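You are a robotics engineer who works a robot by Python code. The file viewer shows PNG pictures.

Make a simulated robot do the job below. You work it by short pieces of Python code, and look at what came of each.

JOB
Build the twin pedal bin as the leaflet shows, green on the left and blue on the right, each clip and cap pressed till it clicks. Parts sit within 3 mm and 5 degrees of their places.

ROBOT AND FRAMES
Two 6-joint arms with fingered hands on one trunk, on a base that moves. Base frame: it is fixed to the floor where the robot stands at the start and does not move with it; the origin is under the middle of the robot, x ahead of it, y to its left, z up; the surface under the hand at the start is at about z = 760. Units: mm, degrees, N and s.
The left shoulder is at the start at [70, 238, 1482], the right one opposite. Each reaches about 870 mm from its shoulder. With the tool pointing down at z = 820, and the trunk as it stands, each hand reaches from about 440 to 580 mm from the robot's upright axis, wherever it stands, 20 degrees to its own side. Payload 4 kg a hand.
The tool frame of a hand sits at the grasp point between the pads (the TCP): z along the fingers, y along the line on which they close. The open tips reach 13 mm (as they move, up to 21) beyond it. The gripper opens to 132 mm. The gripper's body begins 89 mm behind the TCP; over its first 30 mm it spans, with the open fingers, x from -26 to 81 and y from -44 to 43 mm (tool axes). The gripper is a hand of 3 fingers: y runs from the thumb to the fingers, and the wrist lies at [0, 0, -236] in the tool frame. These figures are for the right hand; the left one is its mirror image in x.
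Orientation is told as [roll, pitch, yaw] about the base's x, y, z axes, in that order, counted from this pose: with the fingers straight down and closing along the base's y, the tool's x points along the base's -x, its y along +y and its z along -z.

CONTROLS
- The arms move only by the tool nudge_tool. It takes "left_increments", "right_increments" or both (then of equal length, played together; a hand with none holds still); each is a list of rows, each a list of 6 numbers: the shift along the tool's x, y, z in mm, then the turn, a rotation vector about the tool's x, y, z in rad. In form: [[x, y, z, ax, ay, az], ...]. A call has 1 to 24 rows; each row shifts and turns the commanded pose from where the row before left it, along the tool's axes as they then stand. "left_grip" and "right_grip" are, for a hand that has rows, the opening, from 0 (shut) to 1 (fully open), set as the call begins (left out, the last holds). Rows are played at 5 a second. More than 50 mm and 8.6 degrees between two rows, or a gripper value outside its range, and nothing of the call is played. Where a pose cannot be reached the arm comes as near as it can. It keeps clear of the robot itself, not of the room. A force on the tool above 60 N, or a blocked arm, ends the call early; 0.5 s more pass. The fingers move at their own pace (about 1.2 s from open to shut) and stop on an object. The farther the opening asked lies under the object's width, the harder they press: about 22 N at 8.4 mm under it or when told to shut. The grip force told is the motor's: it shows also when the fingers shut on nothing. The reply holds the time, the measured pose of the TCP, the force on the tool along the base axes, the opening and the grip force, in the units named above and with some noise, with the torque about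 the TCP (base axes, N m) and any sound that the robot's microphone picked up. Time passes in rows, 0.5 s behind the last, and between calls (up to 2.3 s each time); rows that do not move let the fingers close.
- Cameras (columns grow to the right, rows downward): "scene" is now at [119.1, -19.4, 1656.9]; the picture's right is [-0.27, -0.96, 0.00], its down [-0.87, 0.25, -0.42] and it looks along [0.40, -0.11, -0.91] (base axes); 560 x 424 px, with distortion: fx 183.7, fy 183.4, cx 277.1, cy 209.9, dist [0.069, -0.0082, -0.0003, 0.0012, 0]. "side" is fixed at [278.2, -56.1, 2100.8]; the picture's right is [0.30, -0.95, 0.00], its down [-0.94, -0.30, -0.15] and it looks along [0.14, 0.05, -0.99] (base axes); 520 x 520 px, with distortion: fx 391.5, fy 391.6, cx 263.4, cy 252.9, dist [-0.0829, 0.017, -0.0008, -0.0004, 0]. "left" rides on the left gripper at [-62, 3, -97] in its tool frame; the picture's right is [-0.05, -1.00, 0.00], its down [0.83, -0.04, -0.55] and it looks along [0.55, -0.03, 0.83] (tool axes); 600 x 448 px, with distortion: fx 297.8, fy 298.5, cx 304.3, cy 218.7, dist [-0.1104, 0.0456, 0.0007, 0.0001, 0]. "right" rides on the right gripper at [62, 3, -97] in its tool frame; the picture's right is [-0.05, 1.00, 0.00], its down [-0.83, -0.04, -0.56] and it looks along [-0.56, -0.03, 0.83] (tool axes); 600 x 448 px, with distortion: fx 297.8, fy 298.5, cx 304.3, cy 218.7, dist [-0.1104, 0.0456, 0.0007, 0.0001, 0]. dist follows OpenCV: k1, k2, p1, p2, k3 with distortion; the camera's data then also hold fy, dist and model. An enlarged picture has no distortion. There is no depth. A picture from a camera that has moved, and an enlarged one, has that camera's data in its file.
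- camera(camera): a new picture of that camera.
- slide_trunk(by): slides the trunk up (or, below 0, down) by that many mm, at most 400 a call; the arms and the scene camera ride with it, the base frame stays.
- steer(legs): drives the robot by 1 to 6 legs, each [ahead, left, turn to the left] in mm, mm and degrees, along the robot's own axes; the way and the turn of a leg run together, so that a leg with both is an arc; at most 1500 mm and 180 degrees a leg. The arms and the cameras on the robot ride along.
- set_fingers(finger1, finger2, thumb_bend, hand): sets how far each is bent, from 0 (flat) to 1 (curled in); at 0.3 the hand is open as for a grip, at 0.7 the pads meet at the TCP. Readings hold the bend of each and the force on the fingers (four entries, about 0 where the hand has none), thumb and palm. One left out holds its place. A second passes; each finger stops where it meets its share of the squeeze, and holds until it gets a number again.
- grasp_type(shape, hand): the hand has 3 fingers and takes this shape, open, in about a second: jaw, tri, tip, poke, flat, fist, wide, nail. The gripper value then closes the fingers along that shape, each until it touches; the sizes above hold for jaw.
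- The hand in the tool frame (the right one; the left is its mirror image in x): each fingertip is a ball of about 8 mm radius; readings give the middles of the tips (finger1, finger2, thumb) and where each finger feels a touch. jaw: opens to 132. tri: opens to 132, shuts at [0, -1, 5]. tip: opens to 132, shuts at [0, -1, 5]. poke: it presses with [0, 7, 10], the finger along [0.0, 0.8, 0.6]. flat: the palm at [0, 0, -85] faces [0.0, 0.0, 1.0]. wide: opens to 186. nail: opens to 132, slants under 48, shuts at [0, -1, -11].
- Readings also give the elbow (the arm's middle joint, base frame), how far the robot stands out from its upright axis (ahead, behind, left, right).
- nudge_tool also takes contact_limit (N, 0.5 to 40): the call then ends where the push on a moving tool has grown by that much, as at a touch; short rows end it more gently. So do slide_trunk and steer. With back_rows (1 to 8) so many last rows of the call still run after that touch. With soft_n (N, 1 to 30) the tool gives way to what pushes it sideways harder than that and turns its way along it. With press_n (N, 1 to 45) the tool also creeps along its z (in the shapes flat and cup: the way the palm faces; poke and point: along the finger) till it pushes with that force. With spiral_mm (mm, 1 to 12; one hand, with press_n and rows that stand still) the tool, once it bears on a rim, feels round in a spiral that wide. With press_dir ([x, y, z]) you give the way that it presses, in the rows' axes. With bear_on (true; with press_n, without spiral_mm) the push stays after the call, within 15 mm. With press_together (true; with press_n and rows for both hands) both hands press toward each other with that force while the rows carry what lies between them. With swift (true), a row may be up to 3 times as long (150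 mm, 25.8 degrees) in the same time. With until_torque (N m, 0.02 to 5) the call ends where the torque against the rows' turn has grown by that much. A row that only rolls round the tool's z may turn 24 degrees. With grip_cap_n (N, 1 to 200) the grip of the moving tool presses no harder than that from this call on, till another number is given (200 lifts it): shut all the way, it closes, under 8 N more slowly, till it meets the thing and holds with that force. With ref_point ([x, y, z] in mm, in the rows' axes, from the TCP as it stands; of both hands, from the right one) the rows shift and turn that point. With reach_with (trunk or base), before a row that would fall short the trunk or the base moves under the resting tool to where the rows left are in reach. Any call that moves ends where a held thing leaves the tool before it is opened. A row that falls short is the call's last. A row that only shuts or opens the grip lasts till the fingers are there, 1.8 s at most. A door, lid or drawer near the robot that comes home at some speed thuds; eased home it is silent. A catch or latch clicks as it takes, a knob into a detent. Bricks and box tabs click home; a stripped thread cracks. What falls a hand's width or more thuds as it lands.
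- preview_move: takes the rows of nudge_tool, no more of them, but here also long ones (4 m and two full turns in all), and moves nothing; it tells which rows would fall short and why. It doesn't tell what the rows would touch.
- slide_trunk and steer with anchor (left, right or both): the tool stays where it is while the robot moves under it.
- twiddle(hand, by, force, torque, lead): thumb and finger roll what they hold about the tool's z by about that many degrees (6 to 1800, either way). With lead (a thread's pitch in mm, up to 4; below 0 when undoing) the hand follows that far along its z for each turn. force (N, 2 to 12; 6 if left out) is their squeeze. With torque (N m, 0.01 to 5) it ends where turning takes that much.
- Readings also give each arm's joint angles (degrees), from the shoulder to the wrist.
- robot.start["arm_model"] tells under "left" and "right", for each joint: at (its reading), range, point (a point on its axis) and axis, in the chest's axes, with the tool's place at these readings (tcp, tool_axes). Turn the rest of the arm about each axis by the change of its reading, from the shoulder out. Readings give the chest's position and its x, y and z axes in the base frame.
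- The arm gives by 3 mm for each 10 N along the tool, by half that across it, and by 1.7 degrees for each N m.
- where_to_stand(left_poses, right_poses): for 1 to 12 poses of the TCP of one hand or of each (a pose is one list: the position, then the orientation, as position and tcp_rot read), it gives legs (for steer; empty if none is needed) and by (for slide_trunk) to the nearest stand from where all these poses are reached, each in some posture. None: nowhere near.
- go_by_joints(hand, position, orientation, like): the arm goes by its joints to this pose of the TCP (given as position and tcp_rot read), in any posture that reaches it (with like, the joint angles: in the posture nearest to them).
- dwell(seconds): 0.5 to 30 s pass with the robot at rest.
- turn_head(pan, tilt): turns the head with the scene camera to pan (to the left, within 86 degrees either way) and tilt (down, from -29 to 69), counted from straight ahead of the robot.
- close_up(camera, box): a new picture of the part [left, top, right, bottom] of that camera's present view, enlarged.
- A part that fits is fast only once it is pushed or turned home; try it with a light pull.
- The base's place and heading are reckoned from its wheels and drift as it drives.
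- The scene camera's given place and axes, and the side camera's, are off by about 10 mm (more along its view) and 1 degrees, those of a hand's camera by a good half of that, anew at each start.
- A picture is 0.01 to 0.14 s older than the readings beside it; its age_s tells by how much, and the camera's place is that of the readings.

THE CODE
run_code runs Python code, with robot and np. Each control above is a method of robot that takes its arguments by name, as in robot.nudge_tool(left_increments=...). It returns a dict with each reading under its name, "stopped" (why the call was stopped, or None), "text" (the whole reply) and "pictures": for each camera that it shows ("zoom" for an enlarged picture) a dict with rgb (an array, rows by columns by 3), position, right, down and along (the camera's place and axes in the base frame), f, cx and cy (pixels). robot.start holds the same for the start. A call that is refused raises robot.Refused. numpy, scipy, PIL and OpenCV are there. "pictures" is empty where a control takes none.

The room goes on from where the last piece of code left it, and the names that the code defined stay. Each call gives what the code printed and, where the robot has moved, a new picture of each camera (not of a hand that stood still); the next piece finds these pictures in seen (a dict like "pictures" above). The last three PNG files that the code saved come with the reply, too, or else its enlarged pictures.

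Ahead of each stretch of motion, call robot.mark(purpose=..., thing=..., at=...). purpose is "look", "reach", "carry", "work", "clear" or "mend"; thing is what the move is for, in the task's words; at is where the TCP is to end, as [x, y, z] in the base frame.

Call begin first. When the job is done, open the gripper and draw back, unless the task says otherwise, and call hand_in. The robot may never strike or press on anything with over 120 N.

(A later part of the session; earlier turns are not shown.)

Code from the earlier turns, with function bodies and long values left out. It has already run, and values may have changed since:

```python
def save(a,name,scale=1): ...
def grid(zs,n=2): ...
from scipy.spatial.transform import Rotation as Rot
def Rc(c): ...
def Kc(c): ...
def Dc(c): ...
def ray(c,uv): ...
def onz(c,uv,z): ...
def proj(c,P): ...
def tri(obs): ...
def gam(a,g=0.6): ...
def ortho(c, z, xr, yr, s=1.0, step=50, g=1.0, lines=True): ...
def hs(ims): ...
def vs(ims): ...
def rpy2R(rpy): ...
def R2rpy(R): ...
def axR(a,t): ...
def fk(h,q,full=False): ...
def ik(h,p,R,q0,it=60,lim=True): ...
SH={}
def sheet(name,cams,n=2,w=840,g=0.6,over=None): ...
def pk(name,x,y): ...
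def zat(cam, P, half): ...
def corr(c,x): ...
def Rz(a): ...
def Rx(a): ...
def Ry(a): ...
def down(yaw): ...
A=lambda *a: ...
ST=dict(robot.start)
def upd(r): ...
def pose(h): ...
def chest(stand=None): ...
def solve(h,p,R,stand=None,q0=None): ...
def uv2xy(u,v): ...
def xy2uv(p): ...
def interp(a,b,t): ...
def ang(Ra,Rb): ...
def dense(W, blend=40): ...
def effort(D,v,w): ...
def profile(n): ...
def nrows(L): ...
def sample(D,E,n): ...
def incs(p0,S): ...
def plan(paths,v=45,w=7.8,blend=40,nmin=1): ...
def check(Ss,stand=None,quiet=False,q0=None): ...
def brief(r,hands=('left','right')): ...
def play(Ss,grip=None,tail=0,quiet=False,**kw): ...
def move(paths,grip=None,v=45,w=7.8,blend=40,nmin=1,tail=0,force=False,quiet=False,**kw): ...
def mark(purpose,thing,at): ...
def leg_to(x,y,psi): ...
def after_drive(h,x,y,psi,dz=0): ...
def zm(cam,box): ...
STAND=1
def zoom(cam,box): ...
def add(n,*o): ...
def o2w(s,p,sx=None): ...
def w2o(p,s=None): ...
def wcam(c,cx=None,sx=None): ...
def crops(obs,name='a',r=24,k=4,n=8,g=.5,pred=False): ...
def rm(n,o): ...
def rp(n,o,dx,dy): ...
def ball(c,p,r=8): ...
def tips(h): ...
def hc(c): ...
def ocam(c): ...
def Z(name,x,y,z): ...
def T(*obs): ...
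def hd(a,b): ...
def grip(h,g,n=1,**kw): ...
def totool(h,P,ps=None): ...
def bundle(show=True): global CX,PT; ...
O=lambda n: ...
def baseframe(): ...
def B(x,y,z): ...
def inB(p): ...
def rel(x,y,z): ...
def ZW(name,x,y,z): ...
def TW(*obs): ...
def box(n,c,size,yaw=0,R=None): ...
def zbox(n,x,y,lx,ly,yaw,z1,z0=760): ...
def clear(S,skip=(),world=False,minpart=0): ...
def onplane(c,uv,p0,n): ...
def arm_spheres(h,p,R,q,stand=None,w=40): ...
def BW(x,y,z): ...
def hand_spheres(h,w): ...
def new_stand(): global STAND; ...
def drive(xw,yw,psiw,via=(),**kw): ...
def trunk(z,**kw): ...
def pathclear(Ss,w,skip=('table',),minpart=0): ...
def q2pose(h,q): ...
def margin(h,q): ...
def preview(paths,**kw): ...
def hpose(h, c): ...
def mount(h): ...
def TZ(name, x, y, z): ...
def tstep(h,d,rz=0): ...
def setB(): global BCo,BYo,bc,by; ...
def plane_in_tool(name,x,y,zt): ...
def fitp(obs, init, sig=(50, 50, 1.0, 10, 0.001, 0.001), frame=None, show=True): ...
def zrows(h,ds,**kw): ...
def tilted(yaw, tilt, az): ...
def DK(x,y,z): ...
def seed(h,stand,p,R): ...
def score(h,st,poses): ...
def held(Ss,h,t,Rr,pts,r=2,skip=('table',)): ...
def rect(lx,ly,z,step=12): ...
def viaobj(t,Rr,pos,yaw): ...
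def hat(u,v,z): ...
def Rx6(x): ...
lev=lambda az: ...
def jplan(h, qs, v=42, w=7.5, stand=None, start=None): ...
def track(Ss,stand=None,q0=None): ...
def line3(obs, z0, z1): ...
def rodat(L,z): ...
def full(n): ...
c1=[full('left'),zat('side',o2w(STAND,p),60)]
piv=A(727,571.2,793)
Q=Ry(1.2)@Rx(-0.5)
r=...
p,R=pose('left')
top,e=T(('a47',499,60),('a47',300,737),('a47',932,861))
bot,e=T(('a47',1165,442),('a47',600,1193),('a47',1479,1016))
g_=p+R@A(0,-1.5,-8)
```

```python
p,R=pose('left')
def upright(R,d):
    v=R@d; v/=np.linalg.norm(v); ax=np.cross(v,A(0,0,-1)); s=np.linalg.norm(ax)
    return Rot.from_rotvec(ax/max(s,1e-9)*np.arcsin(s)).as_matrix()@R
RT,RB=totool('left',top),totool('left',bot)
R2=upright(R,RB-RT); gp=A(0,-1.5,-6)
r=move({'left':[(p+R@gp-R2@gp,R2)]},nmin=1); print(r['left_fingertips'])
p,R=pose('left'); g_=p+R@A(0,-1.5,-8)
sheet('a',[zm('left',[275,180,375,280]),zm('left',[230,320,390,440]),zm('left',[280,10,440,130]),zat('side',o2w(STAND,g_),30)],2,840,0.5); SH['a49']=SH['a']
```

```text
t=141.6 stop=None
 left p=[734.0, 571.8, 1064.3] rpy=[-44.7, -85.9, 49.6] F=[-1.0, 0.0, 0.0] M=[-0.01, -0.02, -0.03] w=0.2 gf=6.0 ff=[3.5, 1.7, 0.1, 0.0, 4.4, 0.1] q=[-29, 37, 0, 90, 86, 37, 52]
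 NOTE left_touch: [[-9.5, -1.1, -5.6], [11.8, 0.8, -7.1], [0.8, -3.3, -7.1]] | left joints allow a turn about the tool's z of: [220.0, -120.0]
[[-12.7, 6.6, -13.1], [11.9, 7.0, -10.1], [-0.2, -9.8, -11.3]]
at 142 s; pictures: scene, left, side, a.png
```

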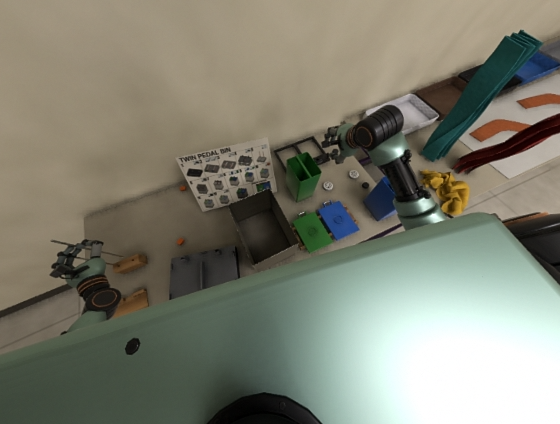

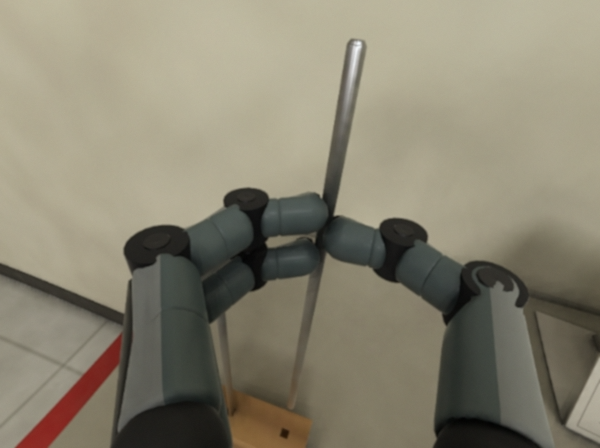

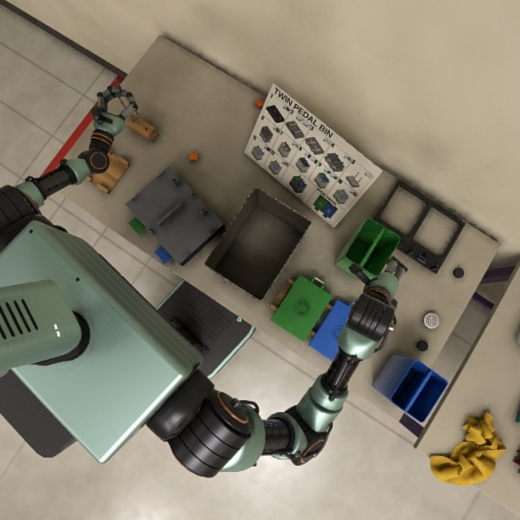

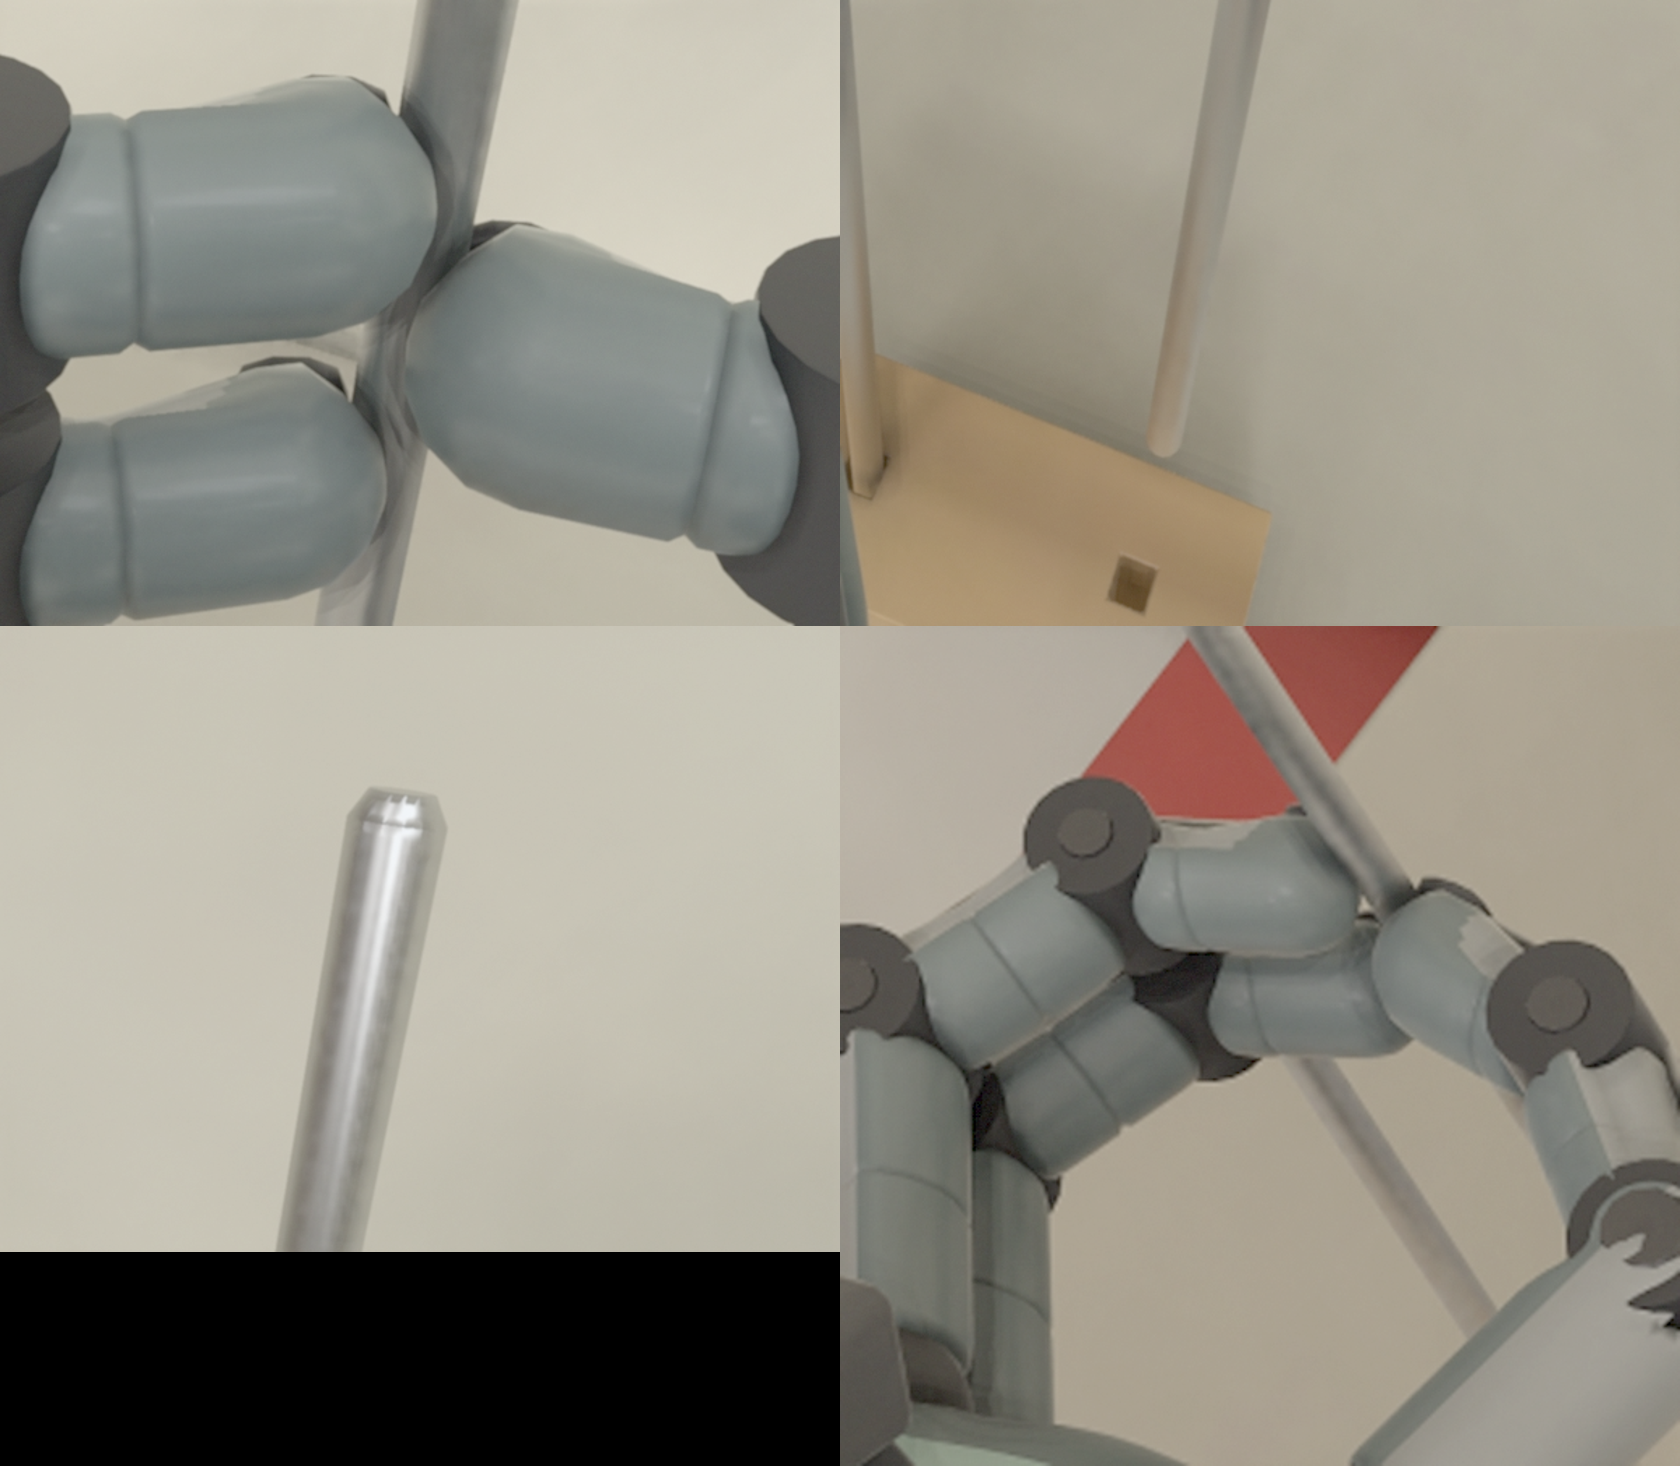

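```python
p,R=pose('left'); g=O('gR')
Rg=Rz(-50)@R2; tg=g+A(0,0,13)-Rg@RB
W={'left':[(p+A(-35,-60,22),Rz(-8)@R2,40),(tg+A(25,35,12),Rz(5)@Rg,30),(tg,Rg)]}
Ss=preview(W,v=36,w=6); track(Ss); pathclear(Ss,6,skip=('table','rodR'))
held(Ss,'left',A(0,0,0),np.eye(3),[RT+(RB-RT)*k for k in np.linspace(0,1,30)],3,skip=('table','rodR'))
if check(Ss,quiet=True):
    mark('carry','rod',tg); r=play(Ss); print(r['left_fingertips'])
    p,R=pose('left')
    sheet('a',[full('left'),zm('left',[230,330,370,440]),zat('side',o2w(STAND,g+A(0,0,20)),50),zat('scene',g+A(0,0,20),70)],2,840,0.5); SH['a50']=SH['a']
```

```text
left rows 13 margins [36, 33, 30, 28, 26, 25, 24, 23, 22, 22, 22, 21, 20] dq 18 q [-43.  10.   0. 109. -37.  29. 133.]
every row is in reach
left joints
 [[-30. -33. -36. -38. -40. -41. -42. -43. -44. -44. -44. -43. -43.]
 [ 37.  37.  36.  34.  32.  30.  27.  24.  21.  18.  14.  11.  10.]
 [ 92.  97. 101. 103. 105. 107. 108. 109. 110. 110. 110. 109. 109.]
 [ 86.  85.  81.  75.  66.  55.  42.  27.  10.  -8. -25. -34. -37.]
 [ 36.  35.  34.  32.  29.  26.  24.  23.  22.  23.  25.  27.  29.]
 [ 51.  50.  51.  54.  59.  66.  75.  86.  99. 113. 125. 131. 133.]]
left clearance [('rodL', (41, 1, 0)), ('shell', (139, 1, 12)), ('rib', (153, 2, 12)), ('gR', (163, 2, 12))]
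held clearance [('gR', (9, 12)), ('gL', (25, 7)), ('rib', (51, 9)), ('rodL', (55, 0)), ('bin', (56, 12))]
t=144.8 stop=None
 left p=[524.5, 258.4, 1067.5] rpy=[-40.7, -85.7, -4.2] F=[0.1, 0.0, -0.4] M=[0.0, 0.02, -0.02] w=0.2 gf=6.0 ff=[3.3, 1.7, 0.0, 0.0, 4.9, 0.1] q=[-43, 10, 0, 109, -36, 28, 132]
 NOTE left_touch: [[-7.8, -0.2, -5.7], [12.5, 0.8, -5.9], [0.2, -4.5, -6.7]] | left joints allow a turn about the tool's z of: [300.0, -40.0]
[[-12.7, 6.6, -13.1], [11.9, 7.0, -10.1], [-0.2, -9.8, -11.3]]
at 145 s; pictures: scene, left, side, a.png
```

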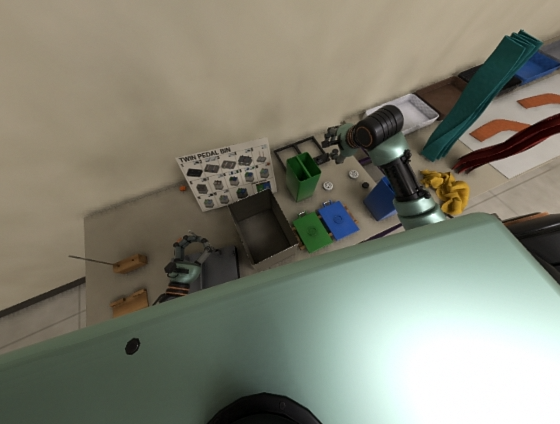

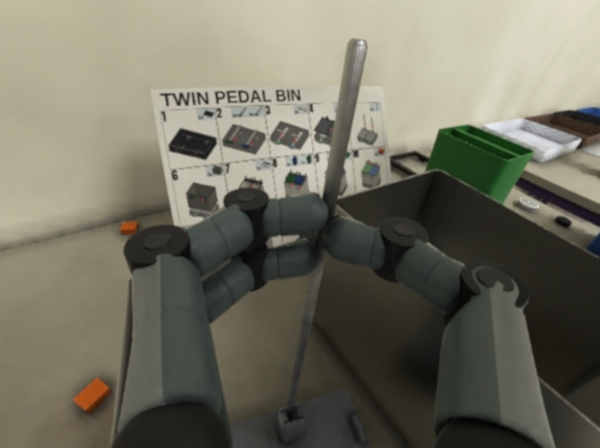

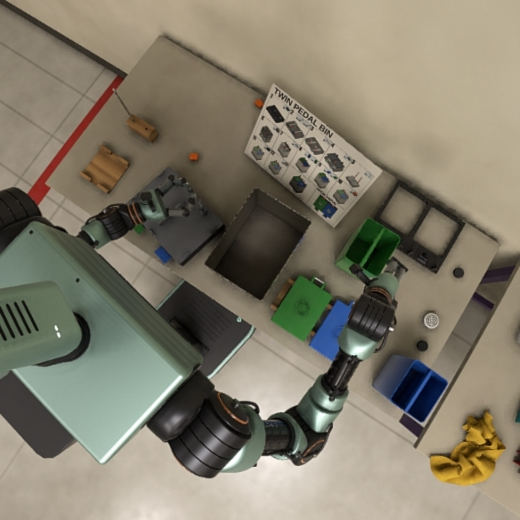

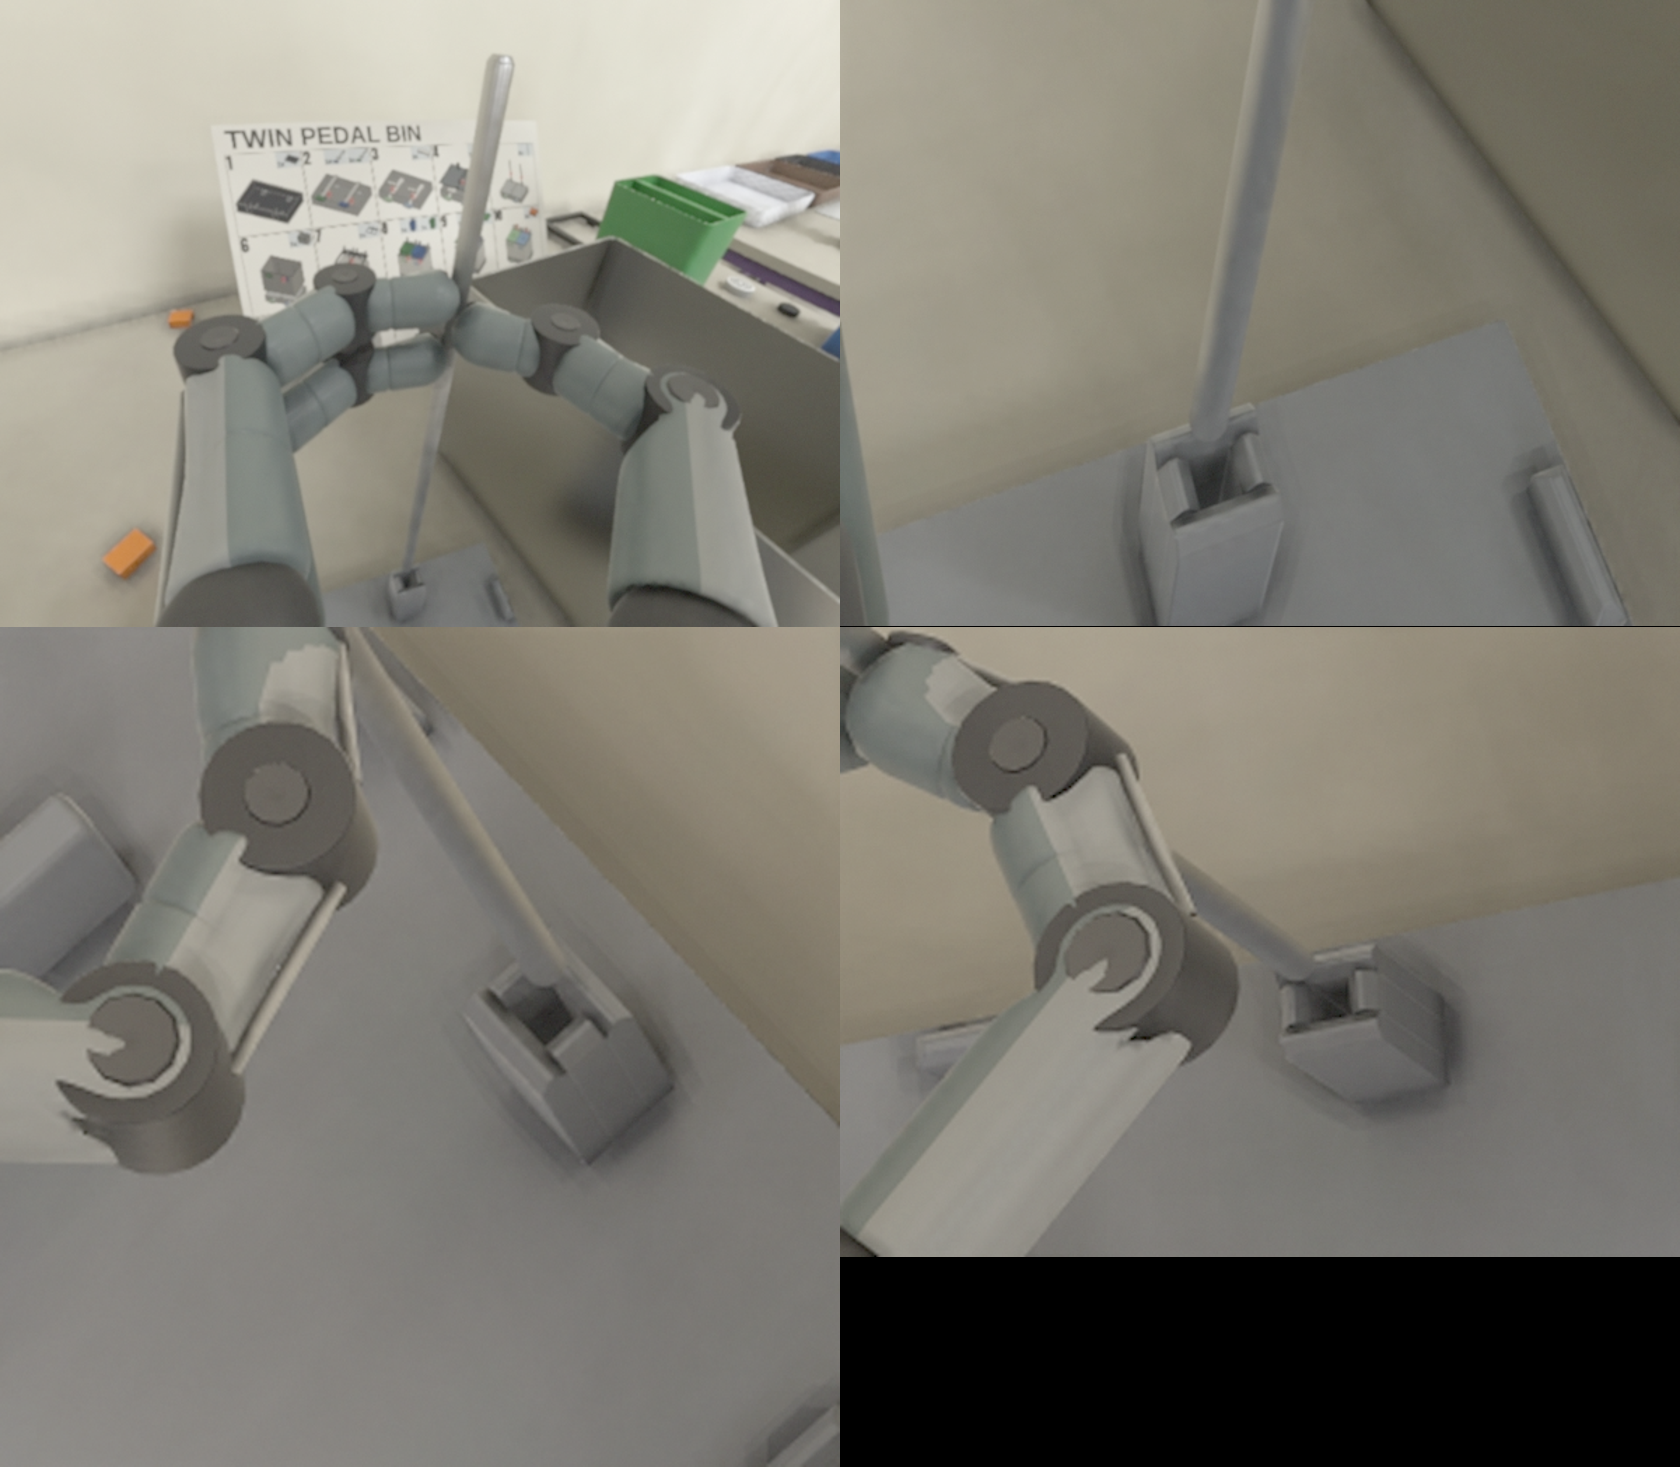

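```python
tip,e=T(('a50',1210,424),('a50',541,967),('a50',1296,964)); print('tip',tip,np.round(e,1),totool('left',tip))
# guide top: middle of the four outer top corners
gc,e=T(('a50',1214,468),('a50',548,1013),('a50',1331,994)); print('guide',gc,np.round(e,1),g)
print(tip-gc, 'top',pose('left')[0]+pose('left')[1]@RT)
```

```text
tip [519.81 262.29 881.63] [1.1 0.2 1. ] [185.72   8.55   4.51]
guide [517.04 262.07 868.12] [0.4 0.4 0.7] [517.48 262.36 871.11]
[ 2.78  0.22 13.51] top [ 519.38  261.24 1136.68]
at 145 s; pictures: none, as the robot has not moved
```

```python
p,R=pose('left')
mark('carry','rod',p+A(-2.6,0,-93))
r=move({'left':[(p+A(-2.6,0,-7),R)]},nmin=2)
print(pose('left')[0]+pose('left')[1]@totool('left',tip,(p,R)))
r=trunk(ST['chest position'][2]-92,contact_limit=2.5); brief(r,['left'])
p,R=pose('left'); print('rod bottom',p+R@A(185.7,8.5,4.5))
sheet('a',[full('left'),zat('scene',g+A(0,0,20),70)],2,840,0.5); SH['a51']=SH['a']
```

```text
t=146.0 stop=None
 left p=[522.0, 259.0, 1060.5] rpy=[-40.9, -85.8, -4.2] F=[0.9, 0.5, 1.2] M=[0.01, -0.02, -0.01] w=0.2 gf=6.2 ff=[3.1, 2.1, 0.0, 0.0, 5.2, 0.0] q=[-43, 10, 0, 107, -36, 30, 131]
 NOTE left_touch: [[-9.2, -0.3, -5.7], [14.4, 1.6, -6.2], [0.5, -3.6, -6.8]] | left joints allow a turn about the tool's z of: [300.0, -40.0]
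[517.65 262.84 874.62]
chest [113.7, 221.4, 1489.9] the force on the tool changed by as much as was asked; the commanded pose is now the measured one
t=147.6 stop=the force on the tool changed by as much as was asked; the commanded pose is now the measured one
 left p=[521.3, 260.6, 1057.0] rpy=[-41.1, -85.8, -3.9] F=[0.3, 0.5, -0.3] M=[0.02, 0.01, -0.02] w=0.2 gf=6.1 ff=[3.2, 2.3, 0.0, 0.0, 5.9, 0.0] q=[-43, 10, 0, 106, -35, 30, 131]
 NOTE left_touch: [[-8.8, -0.8, -6.9], [13.1, 1.7, -5.5], [0.2, -3.5, -6.7]]
rod bottom [516.9  264.36 871.14]
at 148 s; pictures: scene, right, left, side, a.png
```

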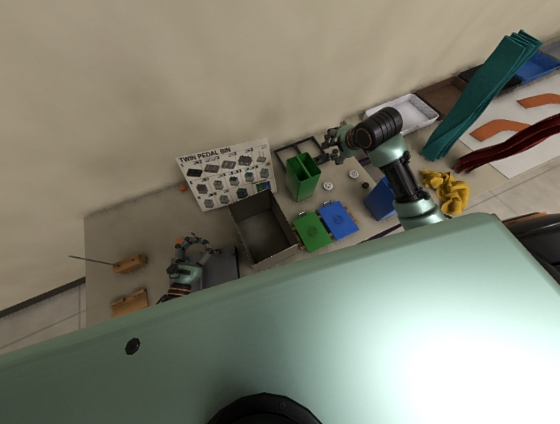

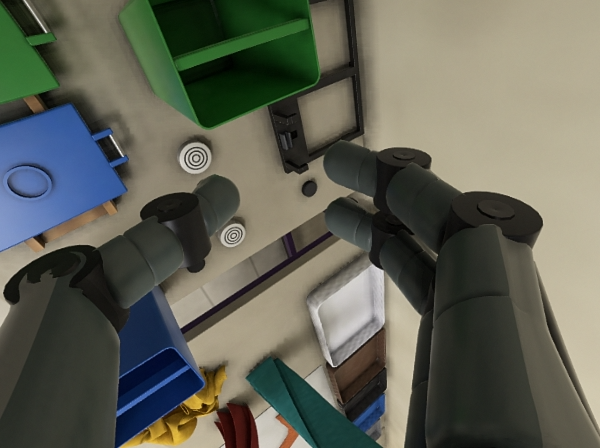

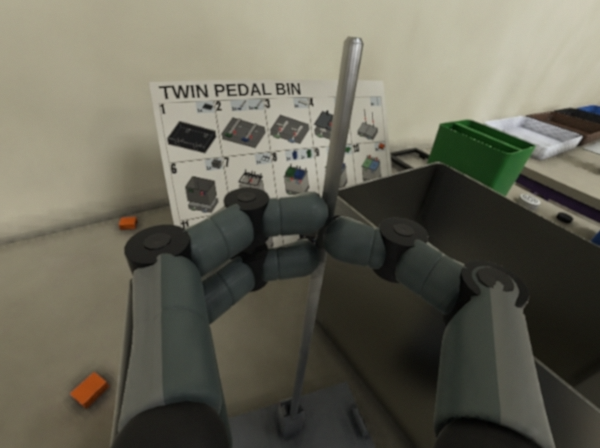

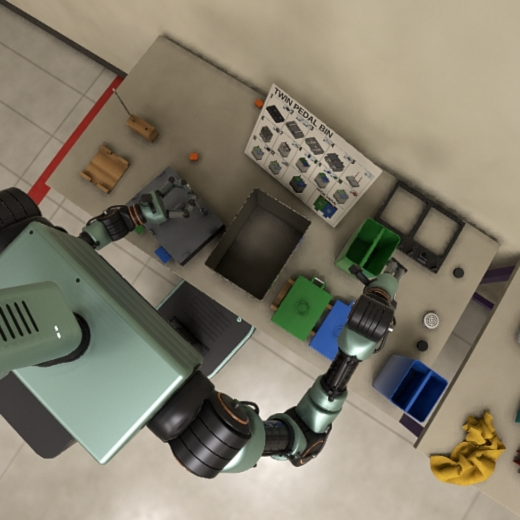

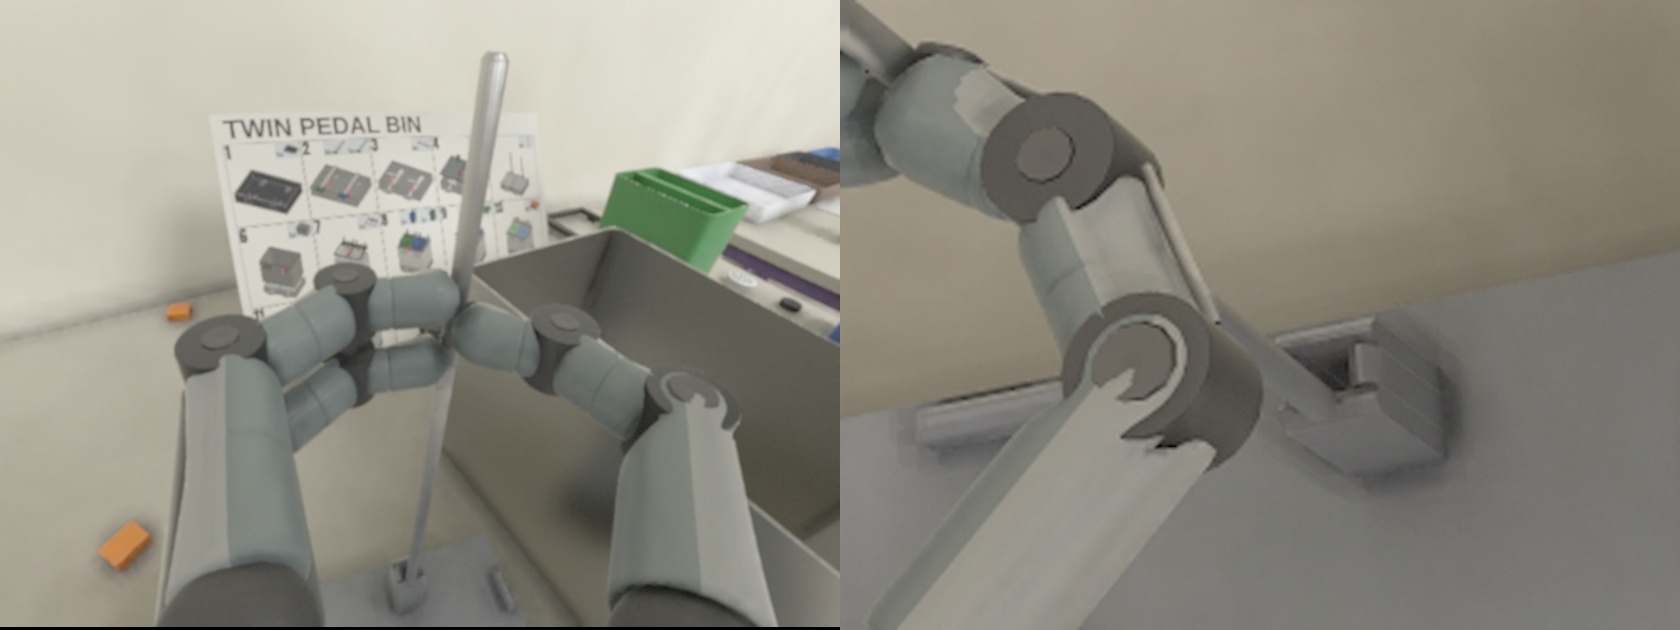

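```python
p,R=pose('left')
sheet('a',[zm('left',[245,365,345,440]),zat('side',o2w(STAND,g+A(0,0,10)),40),zat('scene',g+A(0,0,10),50),zm('left',[275,180,375,280]),zat('side',o2w(STAND,p+A(0,0,40)),70),zm('left',[280,10,440,130])],3,560,0.5); SH['a52']=SH['a']
```

```text
at 148 s; pictures: a.png
```

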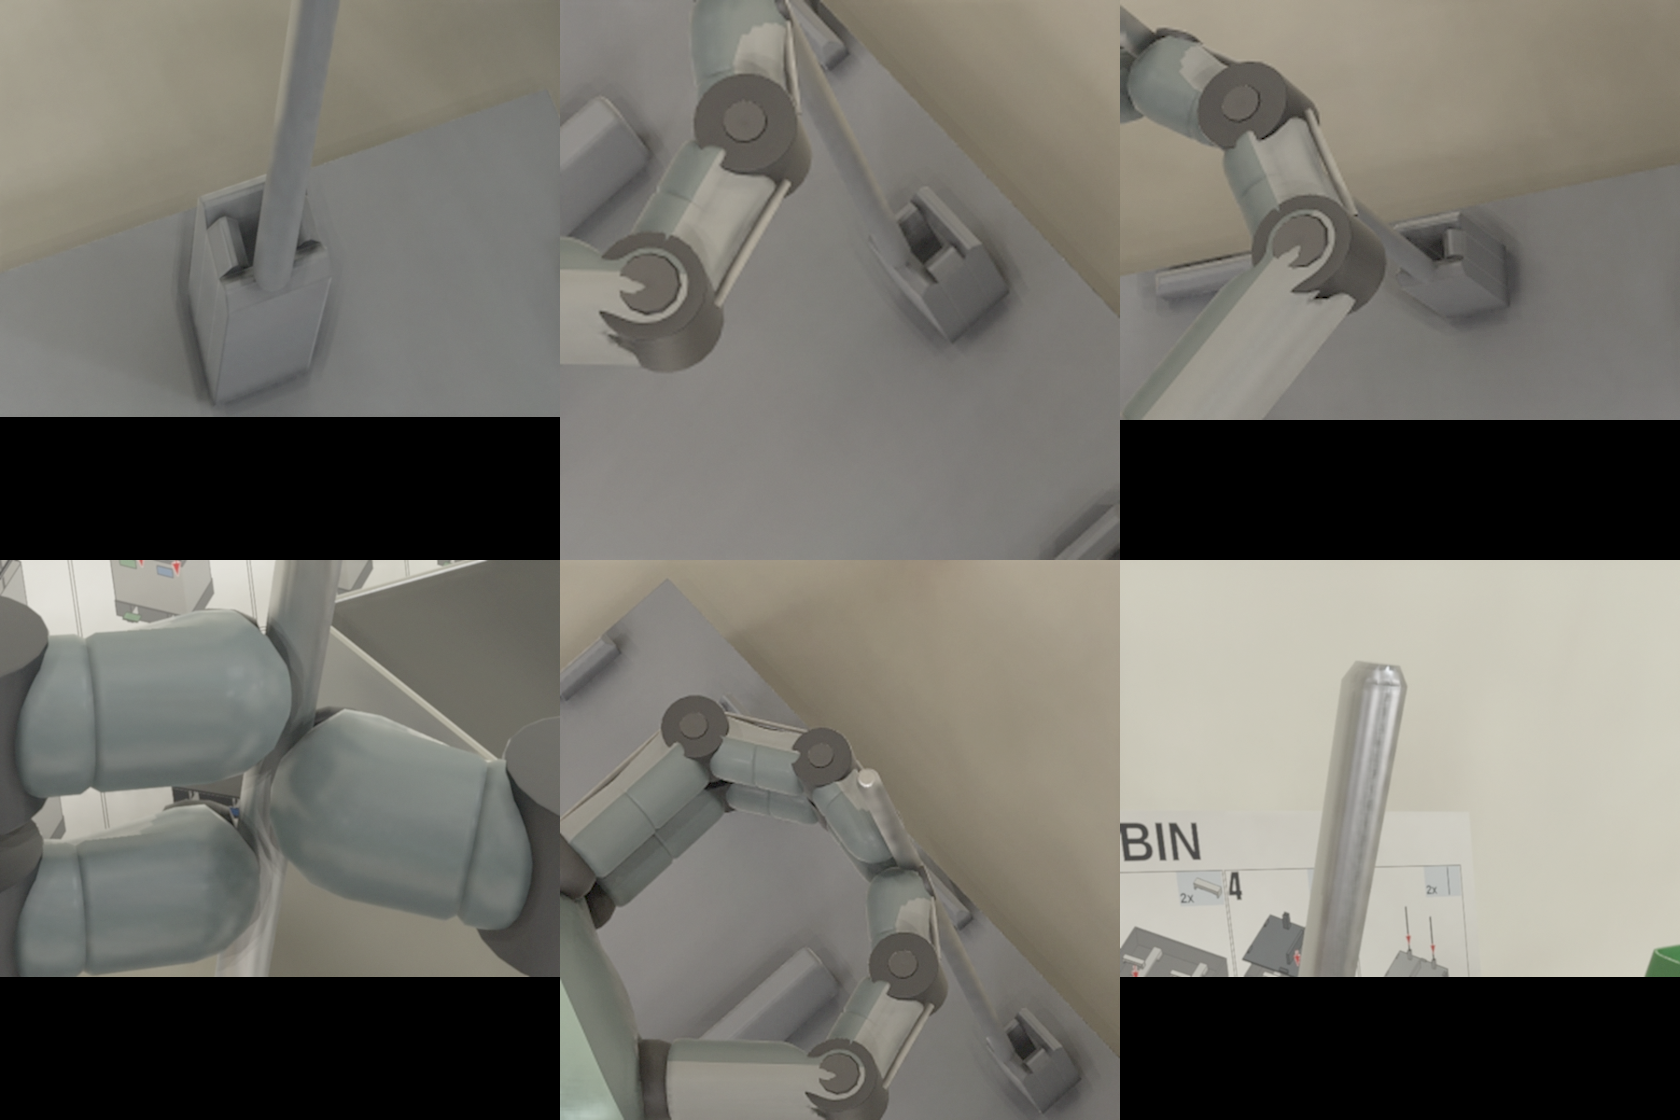

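```python
tip,e=T(('a52',273,272),('a52',899,250),('a52',1420,271)); print('tip',tip,np.round(e,1),totool('left',tip))
gc,e=T(('a52',266,236),('a52',926,247),('a52',1432,244)); print('guide',gc,np.round(e,1),g)
top,e=T(('a52',1376,666),('a52',867,777)); print('top',top,np.round(e,1),totool('left',top),RT)
print(tip-gc,np.linalg.norm(top-tip))
print(pose('left'))
```

```text
tip [512.34 266.61 870.07] [0.8 0.7 0.7] [187.11   6.93  -0.25]
guide [517.14 262.15 865.82] [0.7 1.  1.5] [517.48 262.36 871.11]
top [ 519.23  261.13 1127.82] [0.3 0.3] [-70.48  -4.49  -5.74] [-68.59  -4.98  -9.56]
[-4.8   4.46  4.24] 257.9021110356329
(array([ 521.3,  260.6, 1057. ]), array([[-0.07,  0.71,  0.71],
       [ 0.  ,  0.71, -0.71],
       [-1.  , -0.05, -0.06]]))
at 148 s; pictures: none, as the robot has not moved
```

```python
p,R=pose('left'); RB=totool('left',tip); RT=totool('left',top)
R2=upright(R,RB-RT); tg=A(517.1,262.2,tip[2]+3)-R2@RB
print(tg-p,ang(R,R2))
mark('carry','rod',tg)
r=play({'left':[(p+A(0,0,2),R),interp((p+A(0,0,2),R),(tg,R2),.35),interp((p+A(0,0,2),R),(tg,R2),.75),(tg,R2)]})
p,R=pose('left')
sheet('a',[zm('left',[245,365,345,440]),zat('side',o2w(STAND,g+A(0,0,10)),40),zat('scene',g+A(0,0,10),50),zm('left',[275,180,375,280]),zat('side',o2w(STAND,p+A(0,0,40)),70),zm('left',[280,10,440,130])],3,560,0.5); SH['a53']=SH['a']
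```

```text
[-0.24 -0.44  3.26] 1.9567867249579405
t=148.6 stop=None
 left p=[522.6, 260.2, 1059.1] rpy=[-63.2, -87.2, 18.0] F=[-0.4, 0.0, -0.3] M=[0.0, -0.01, 0.01] w=0.2 gf=5.7 ff=[3.3, 2.3, 0.1, 0.0, 5.9, 0.0] q=[-42, 9, 0, 105, -33, 32, 128]
 NOTE left_touch: [[-8.9, 0.2, -6.2], [12.8, 1.1, -4.6], [0.0, -4.2, -7.3]] | left joints allow a turn about the tool's z of: [300.0, -40.0]
at 149 s; pictures: scene, left, side, a.png
```

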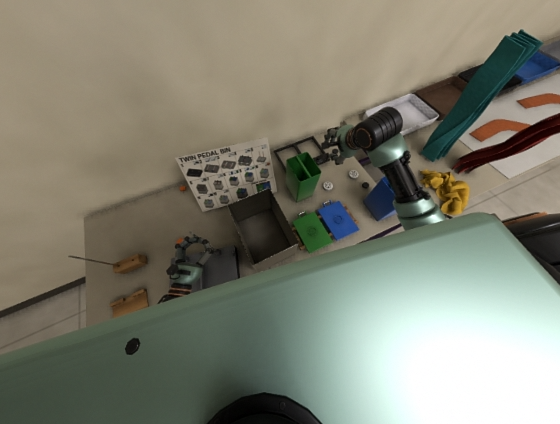

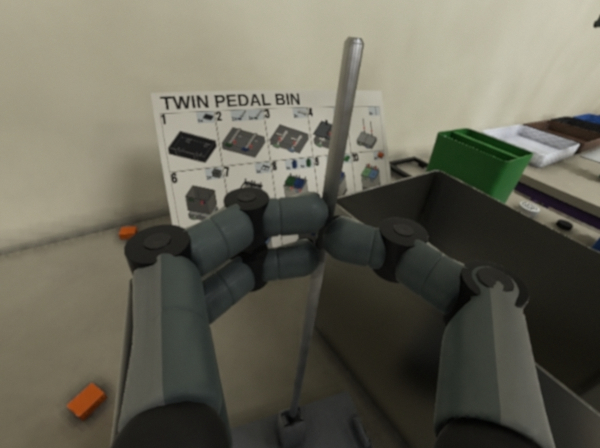

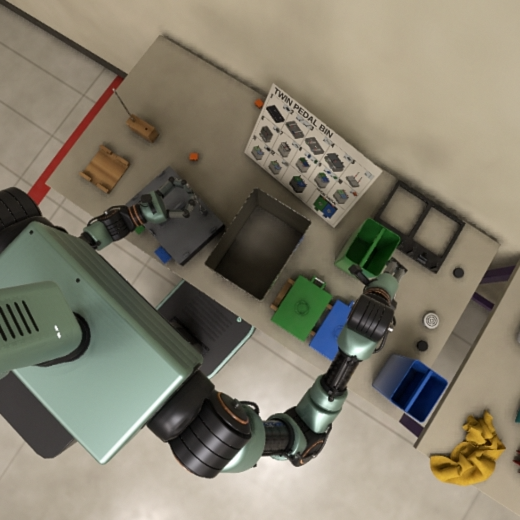

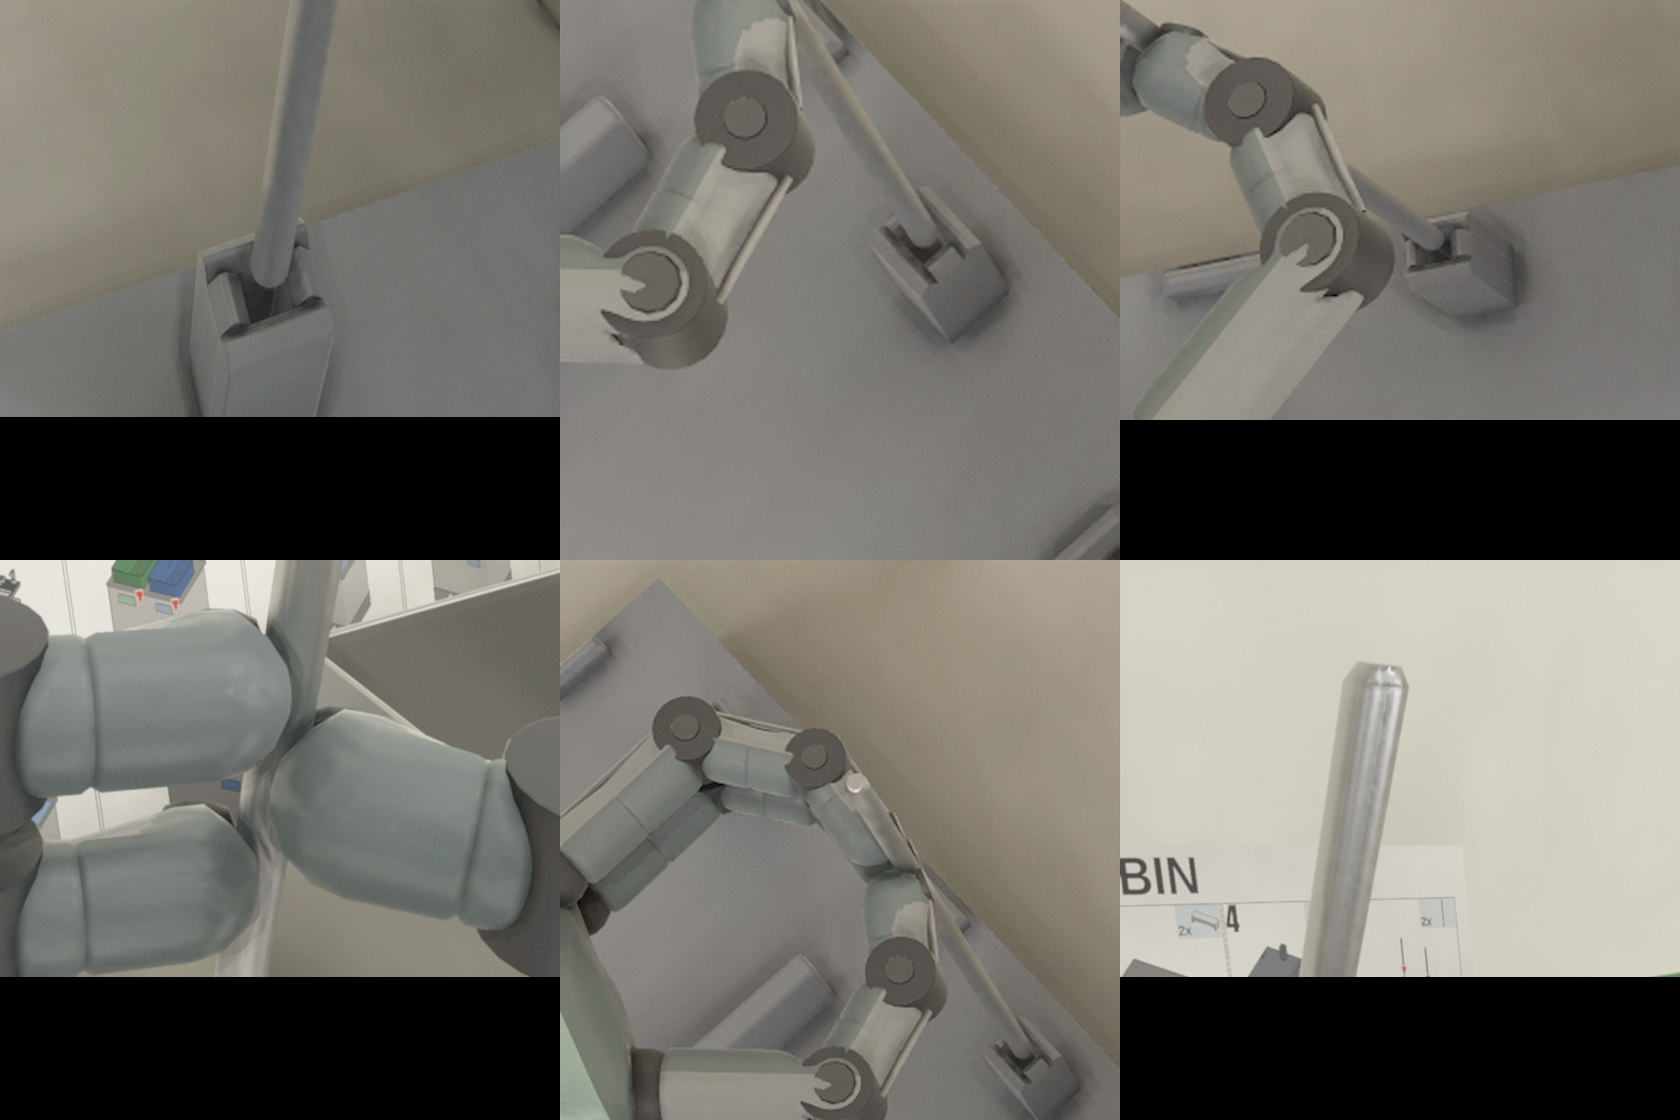

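```python
tip,e=T(('a53',269,271),('a53',927,235),('a53',1432,239)); print('tip',tip,np.round(e,1),totool('left',tip))
gc,e=T(('a53',265,291),('a53',926,247),('a53',1439,244)); print('guide',gc,np.round(e,1),tip-gc)
if np.linalg.norm((tip-gc)[:2])<2.2:
    RB=totool('left',tip)
    r=trunk(ST['chest position'][2]-92,contact_limit=3); brief(r,['left'])
    p,R=pose('left'); print('rod bottom',p+R@RB)
    sheet('a',[full('left'),zat('scene',g+A(0,0,20),70)],2,840,0.5); SH['a54']=SH['a']
```

```text
tip [518.19 262.21 869.7 ] [1.  0.4 1.3] [189.35   6.55  -0.36]
guide [517.5  262.6  864.27] [0.9 1.1 1.8] [ 0.69 -0.39  5.43]
chest [113.4, 220.6, 1401.5] the force on the tool changed by as much as was asked; the commanded pose is now the measured one
t=154.6 stop=the force on the tool changed by as much as was asked; the commanded pose is now the measured one
 left p=[521.5, 258.3, 972.7] rpy=[-64.1, -87.1, 19.1] F=[0.0, 0.5, -0.5] M=[-0.01, 0.06, 0.01] w=0.2 gf=6.1 ff=[4.1, 1.6, 0.0, 0.0, 6.6, 0.0] q=[-42, 9, 0, 106, -33, 32, 128]
 NOTE left_touch: [[-8.2, -0.3, -5.3], [11.8, 0.4, -6.4], [-0.8, -4.4, -5.2]]
rod bottom [516.81 260.05 783.3 ]
at 155 s; pictures: scene, right, left, side, a.png
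```

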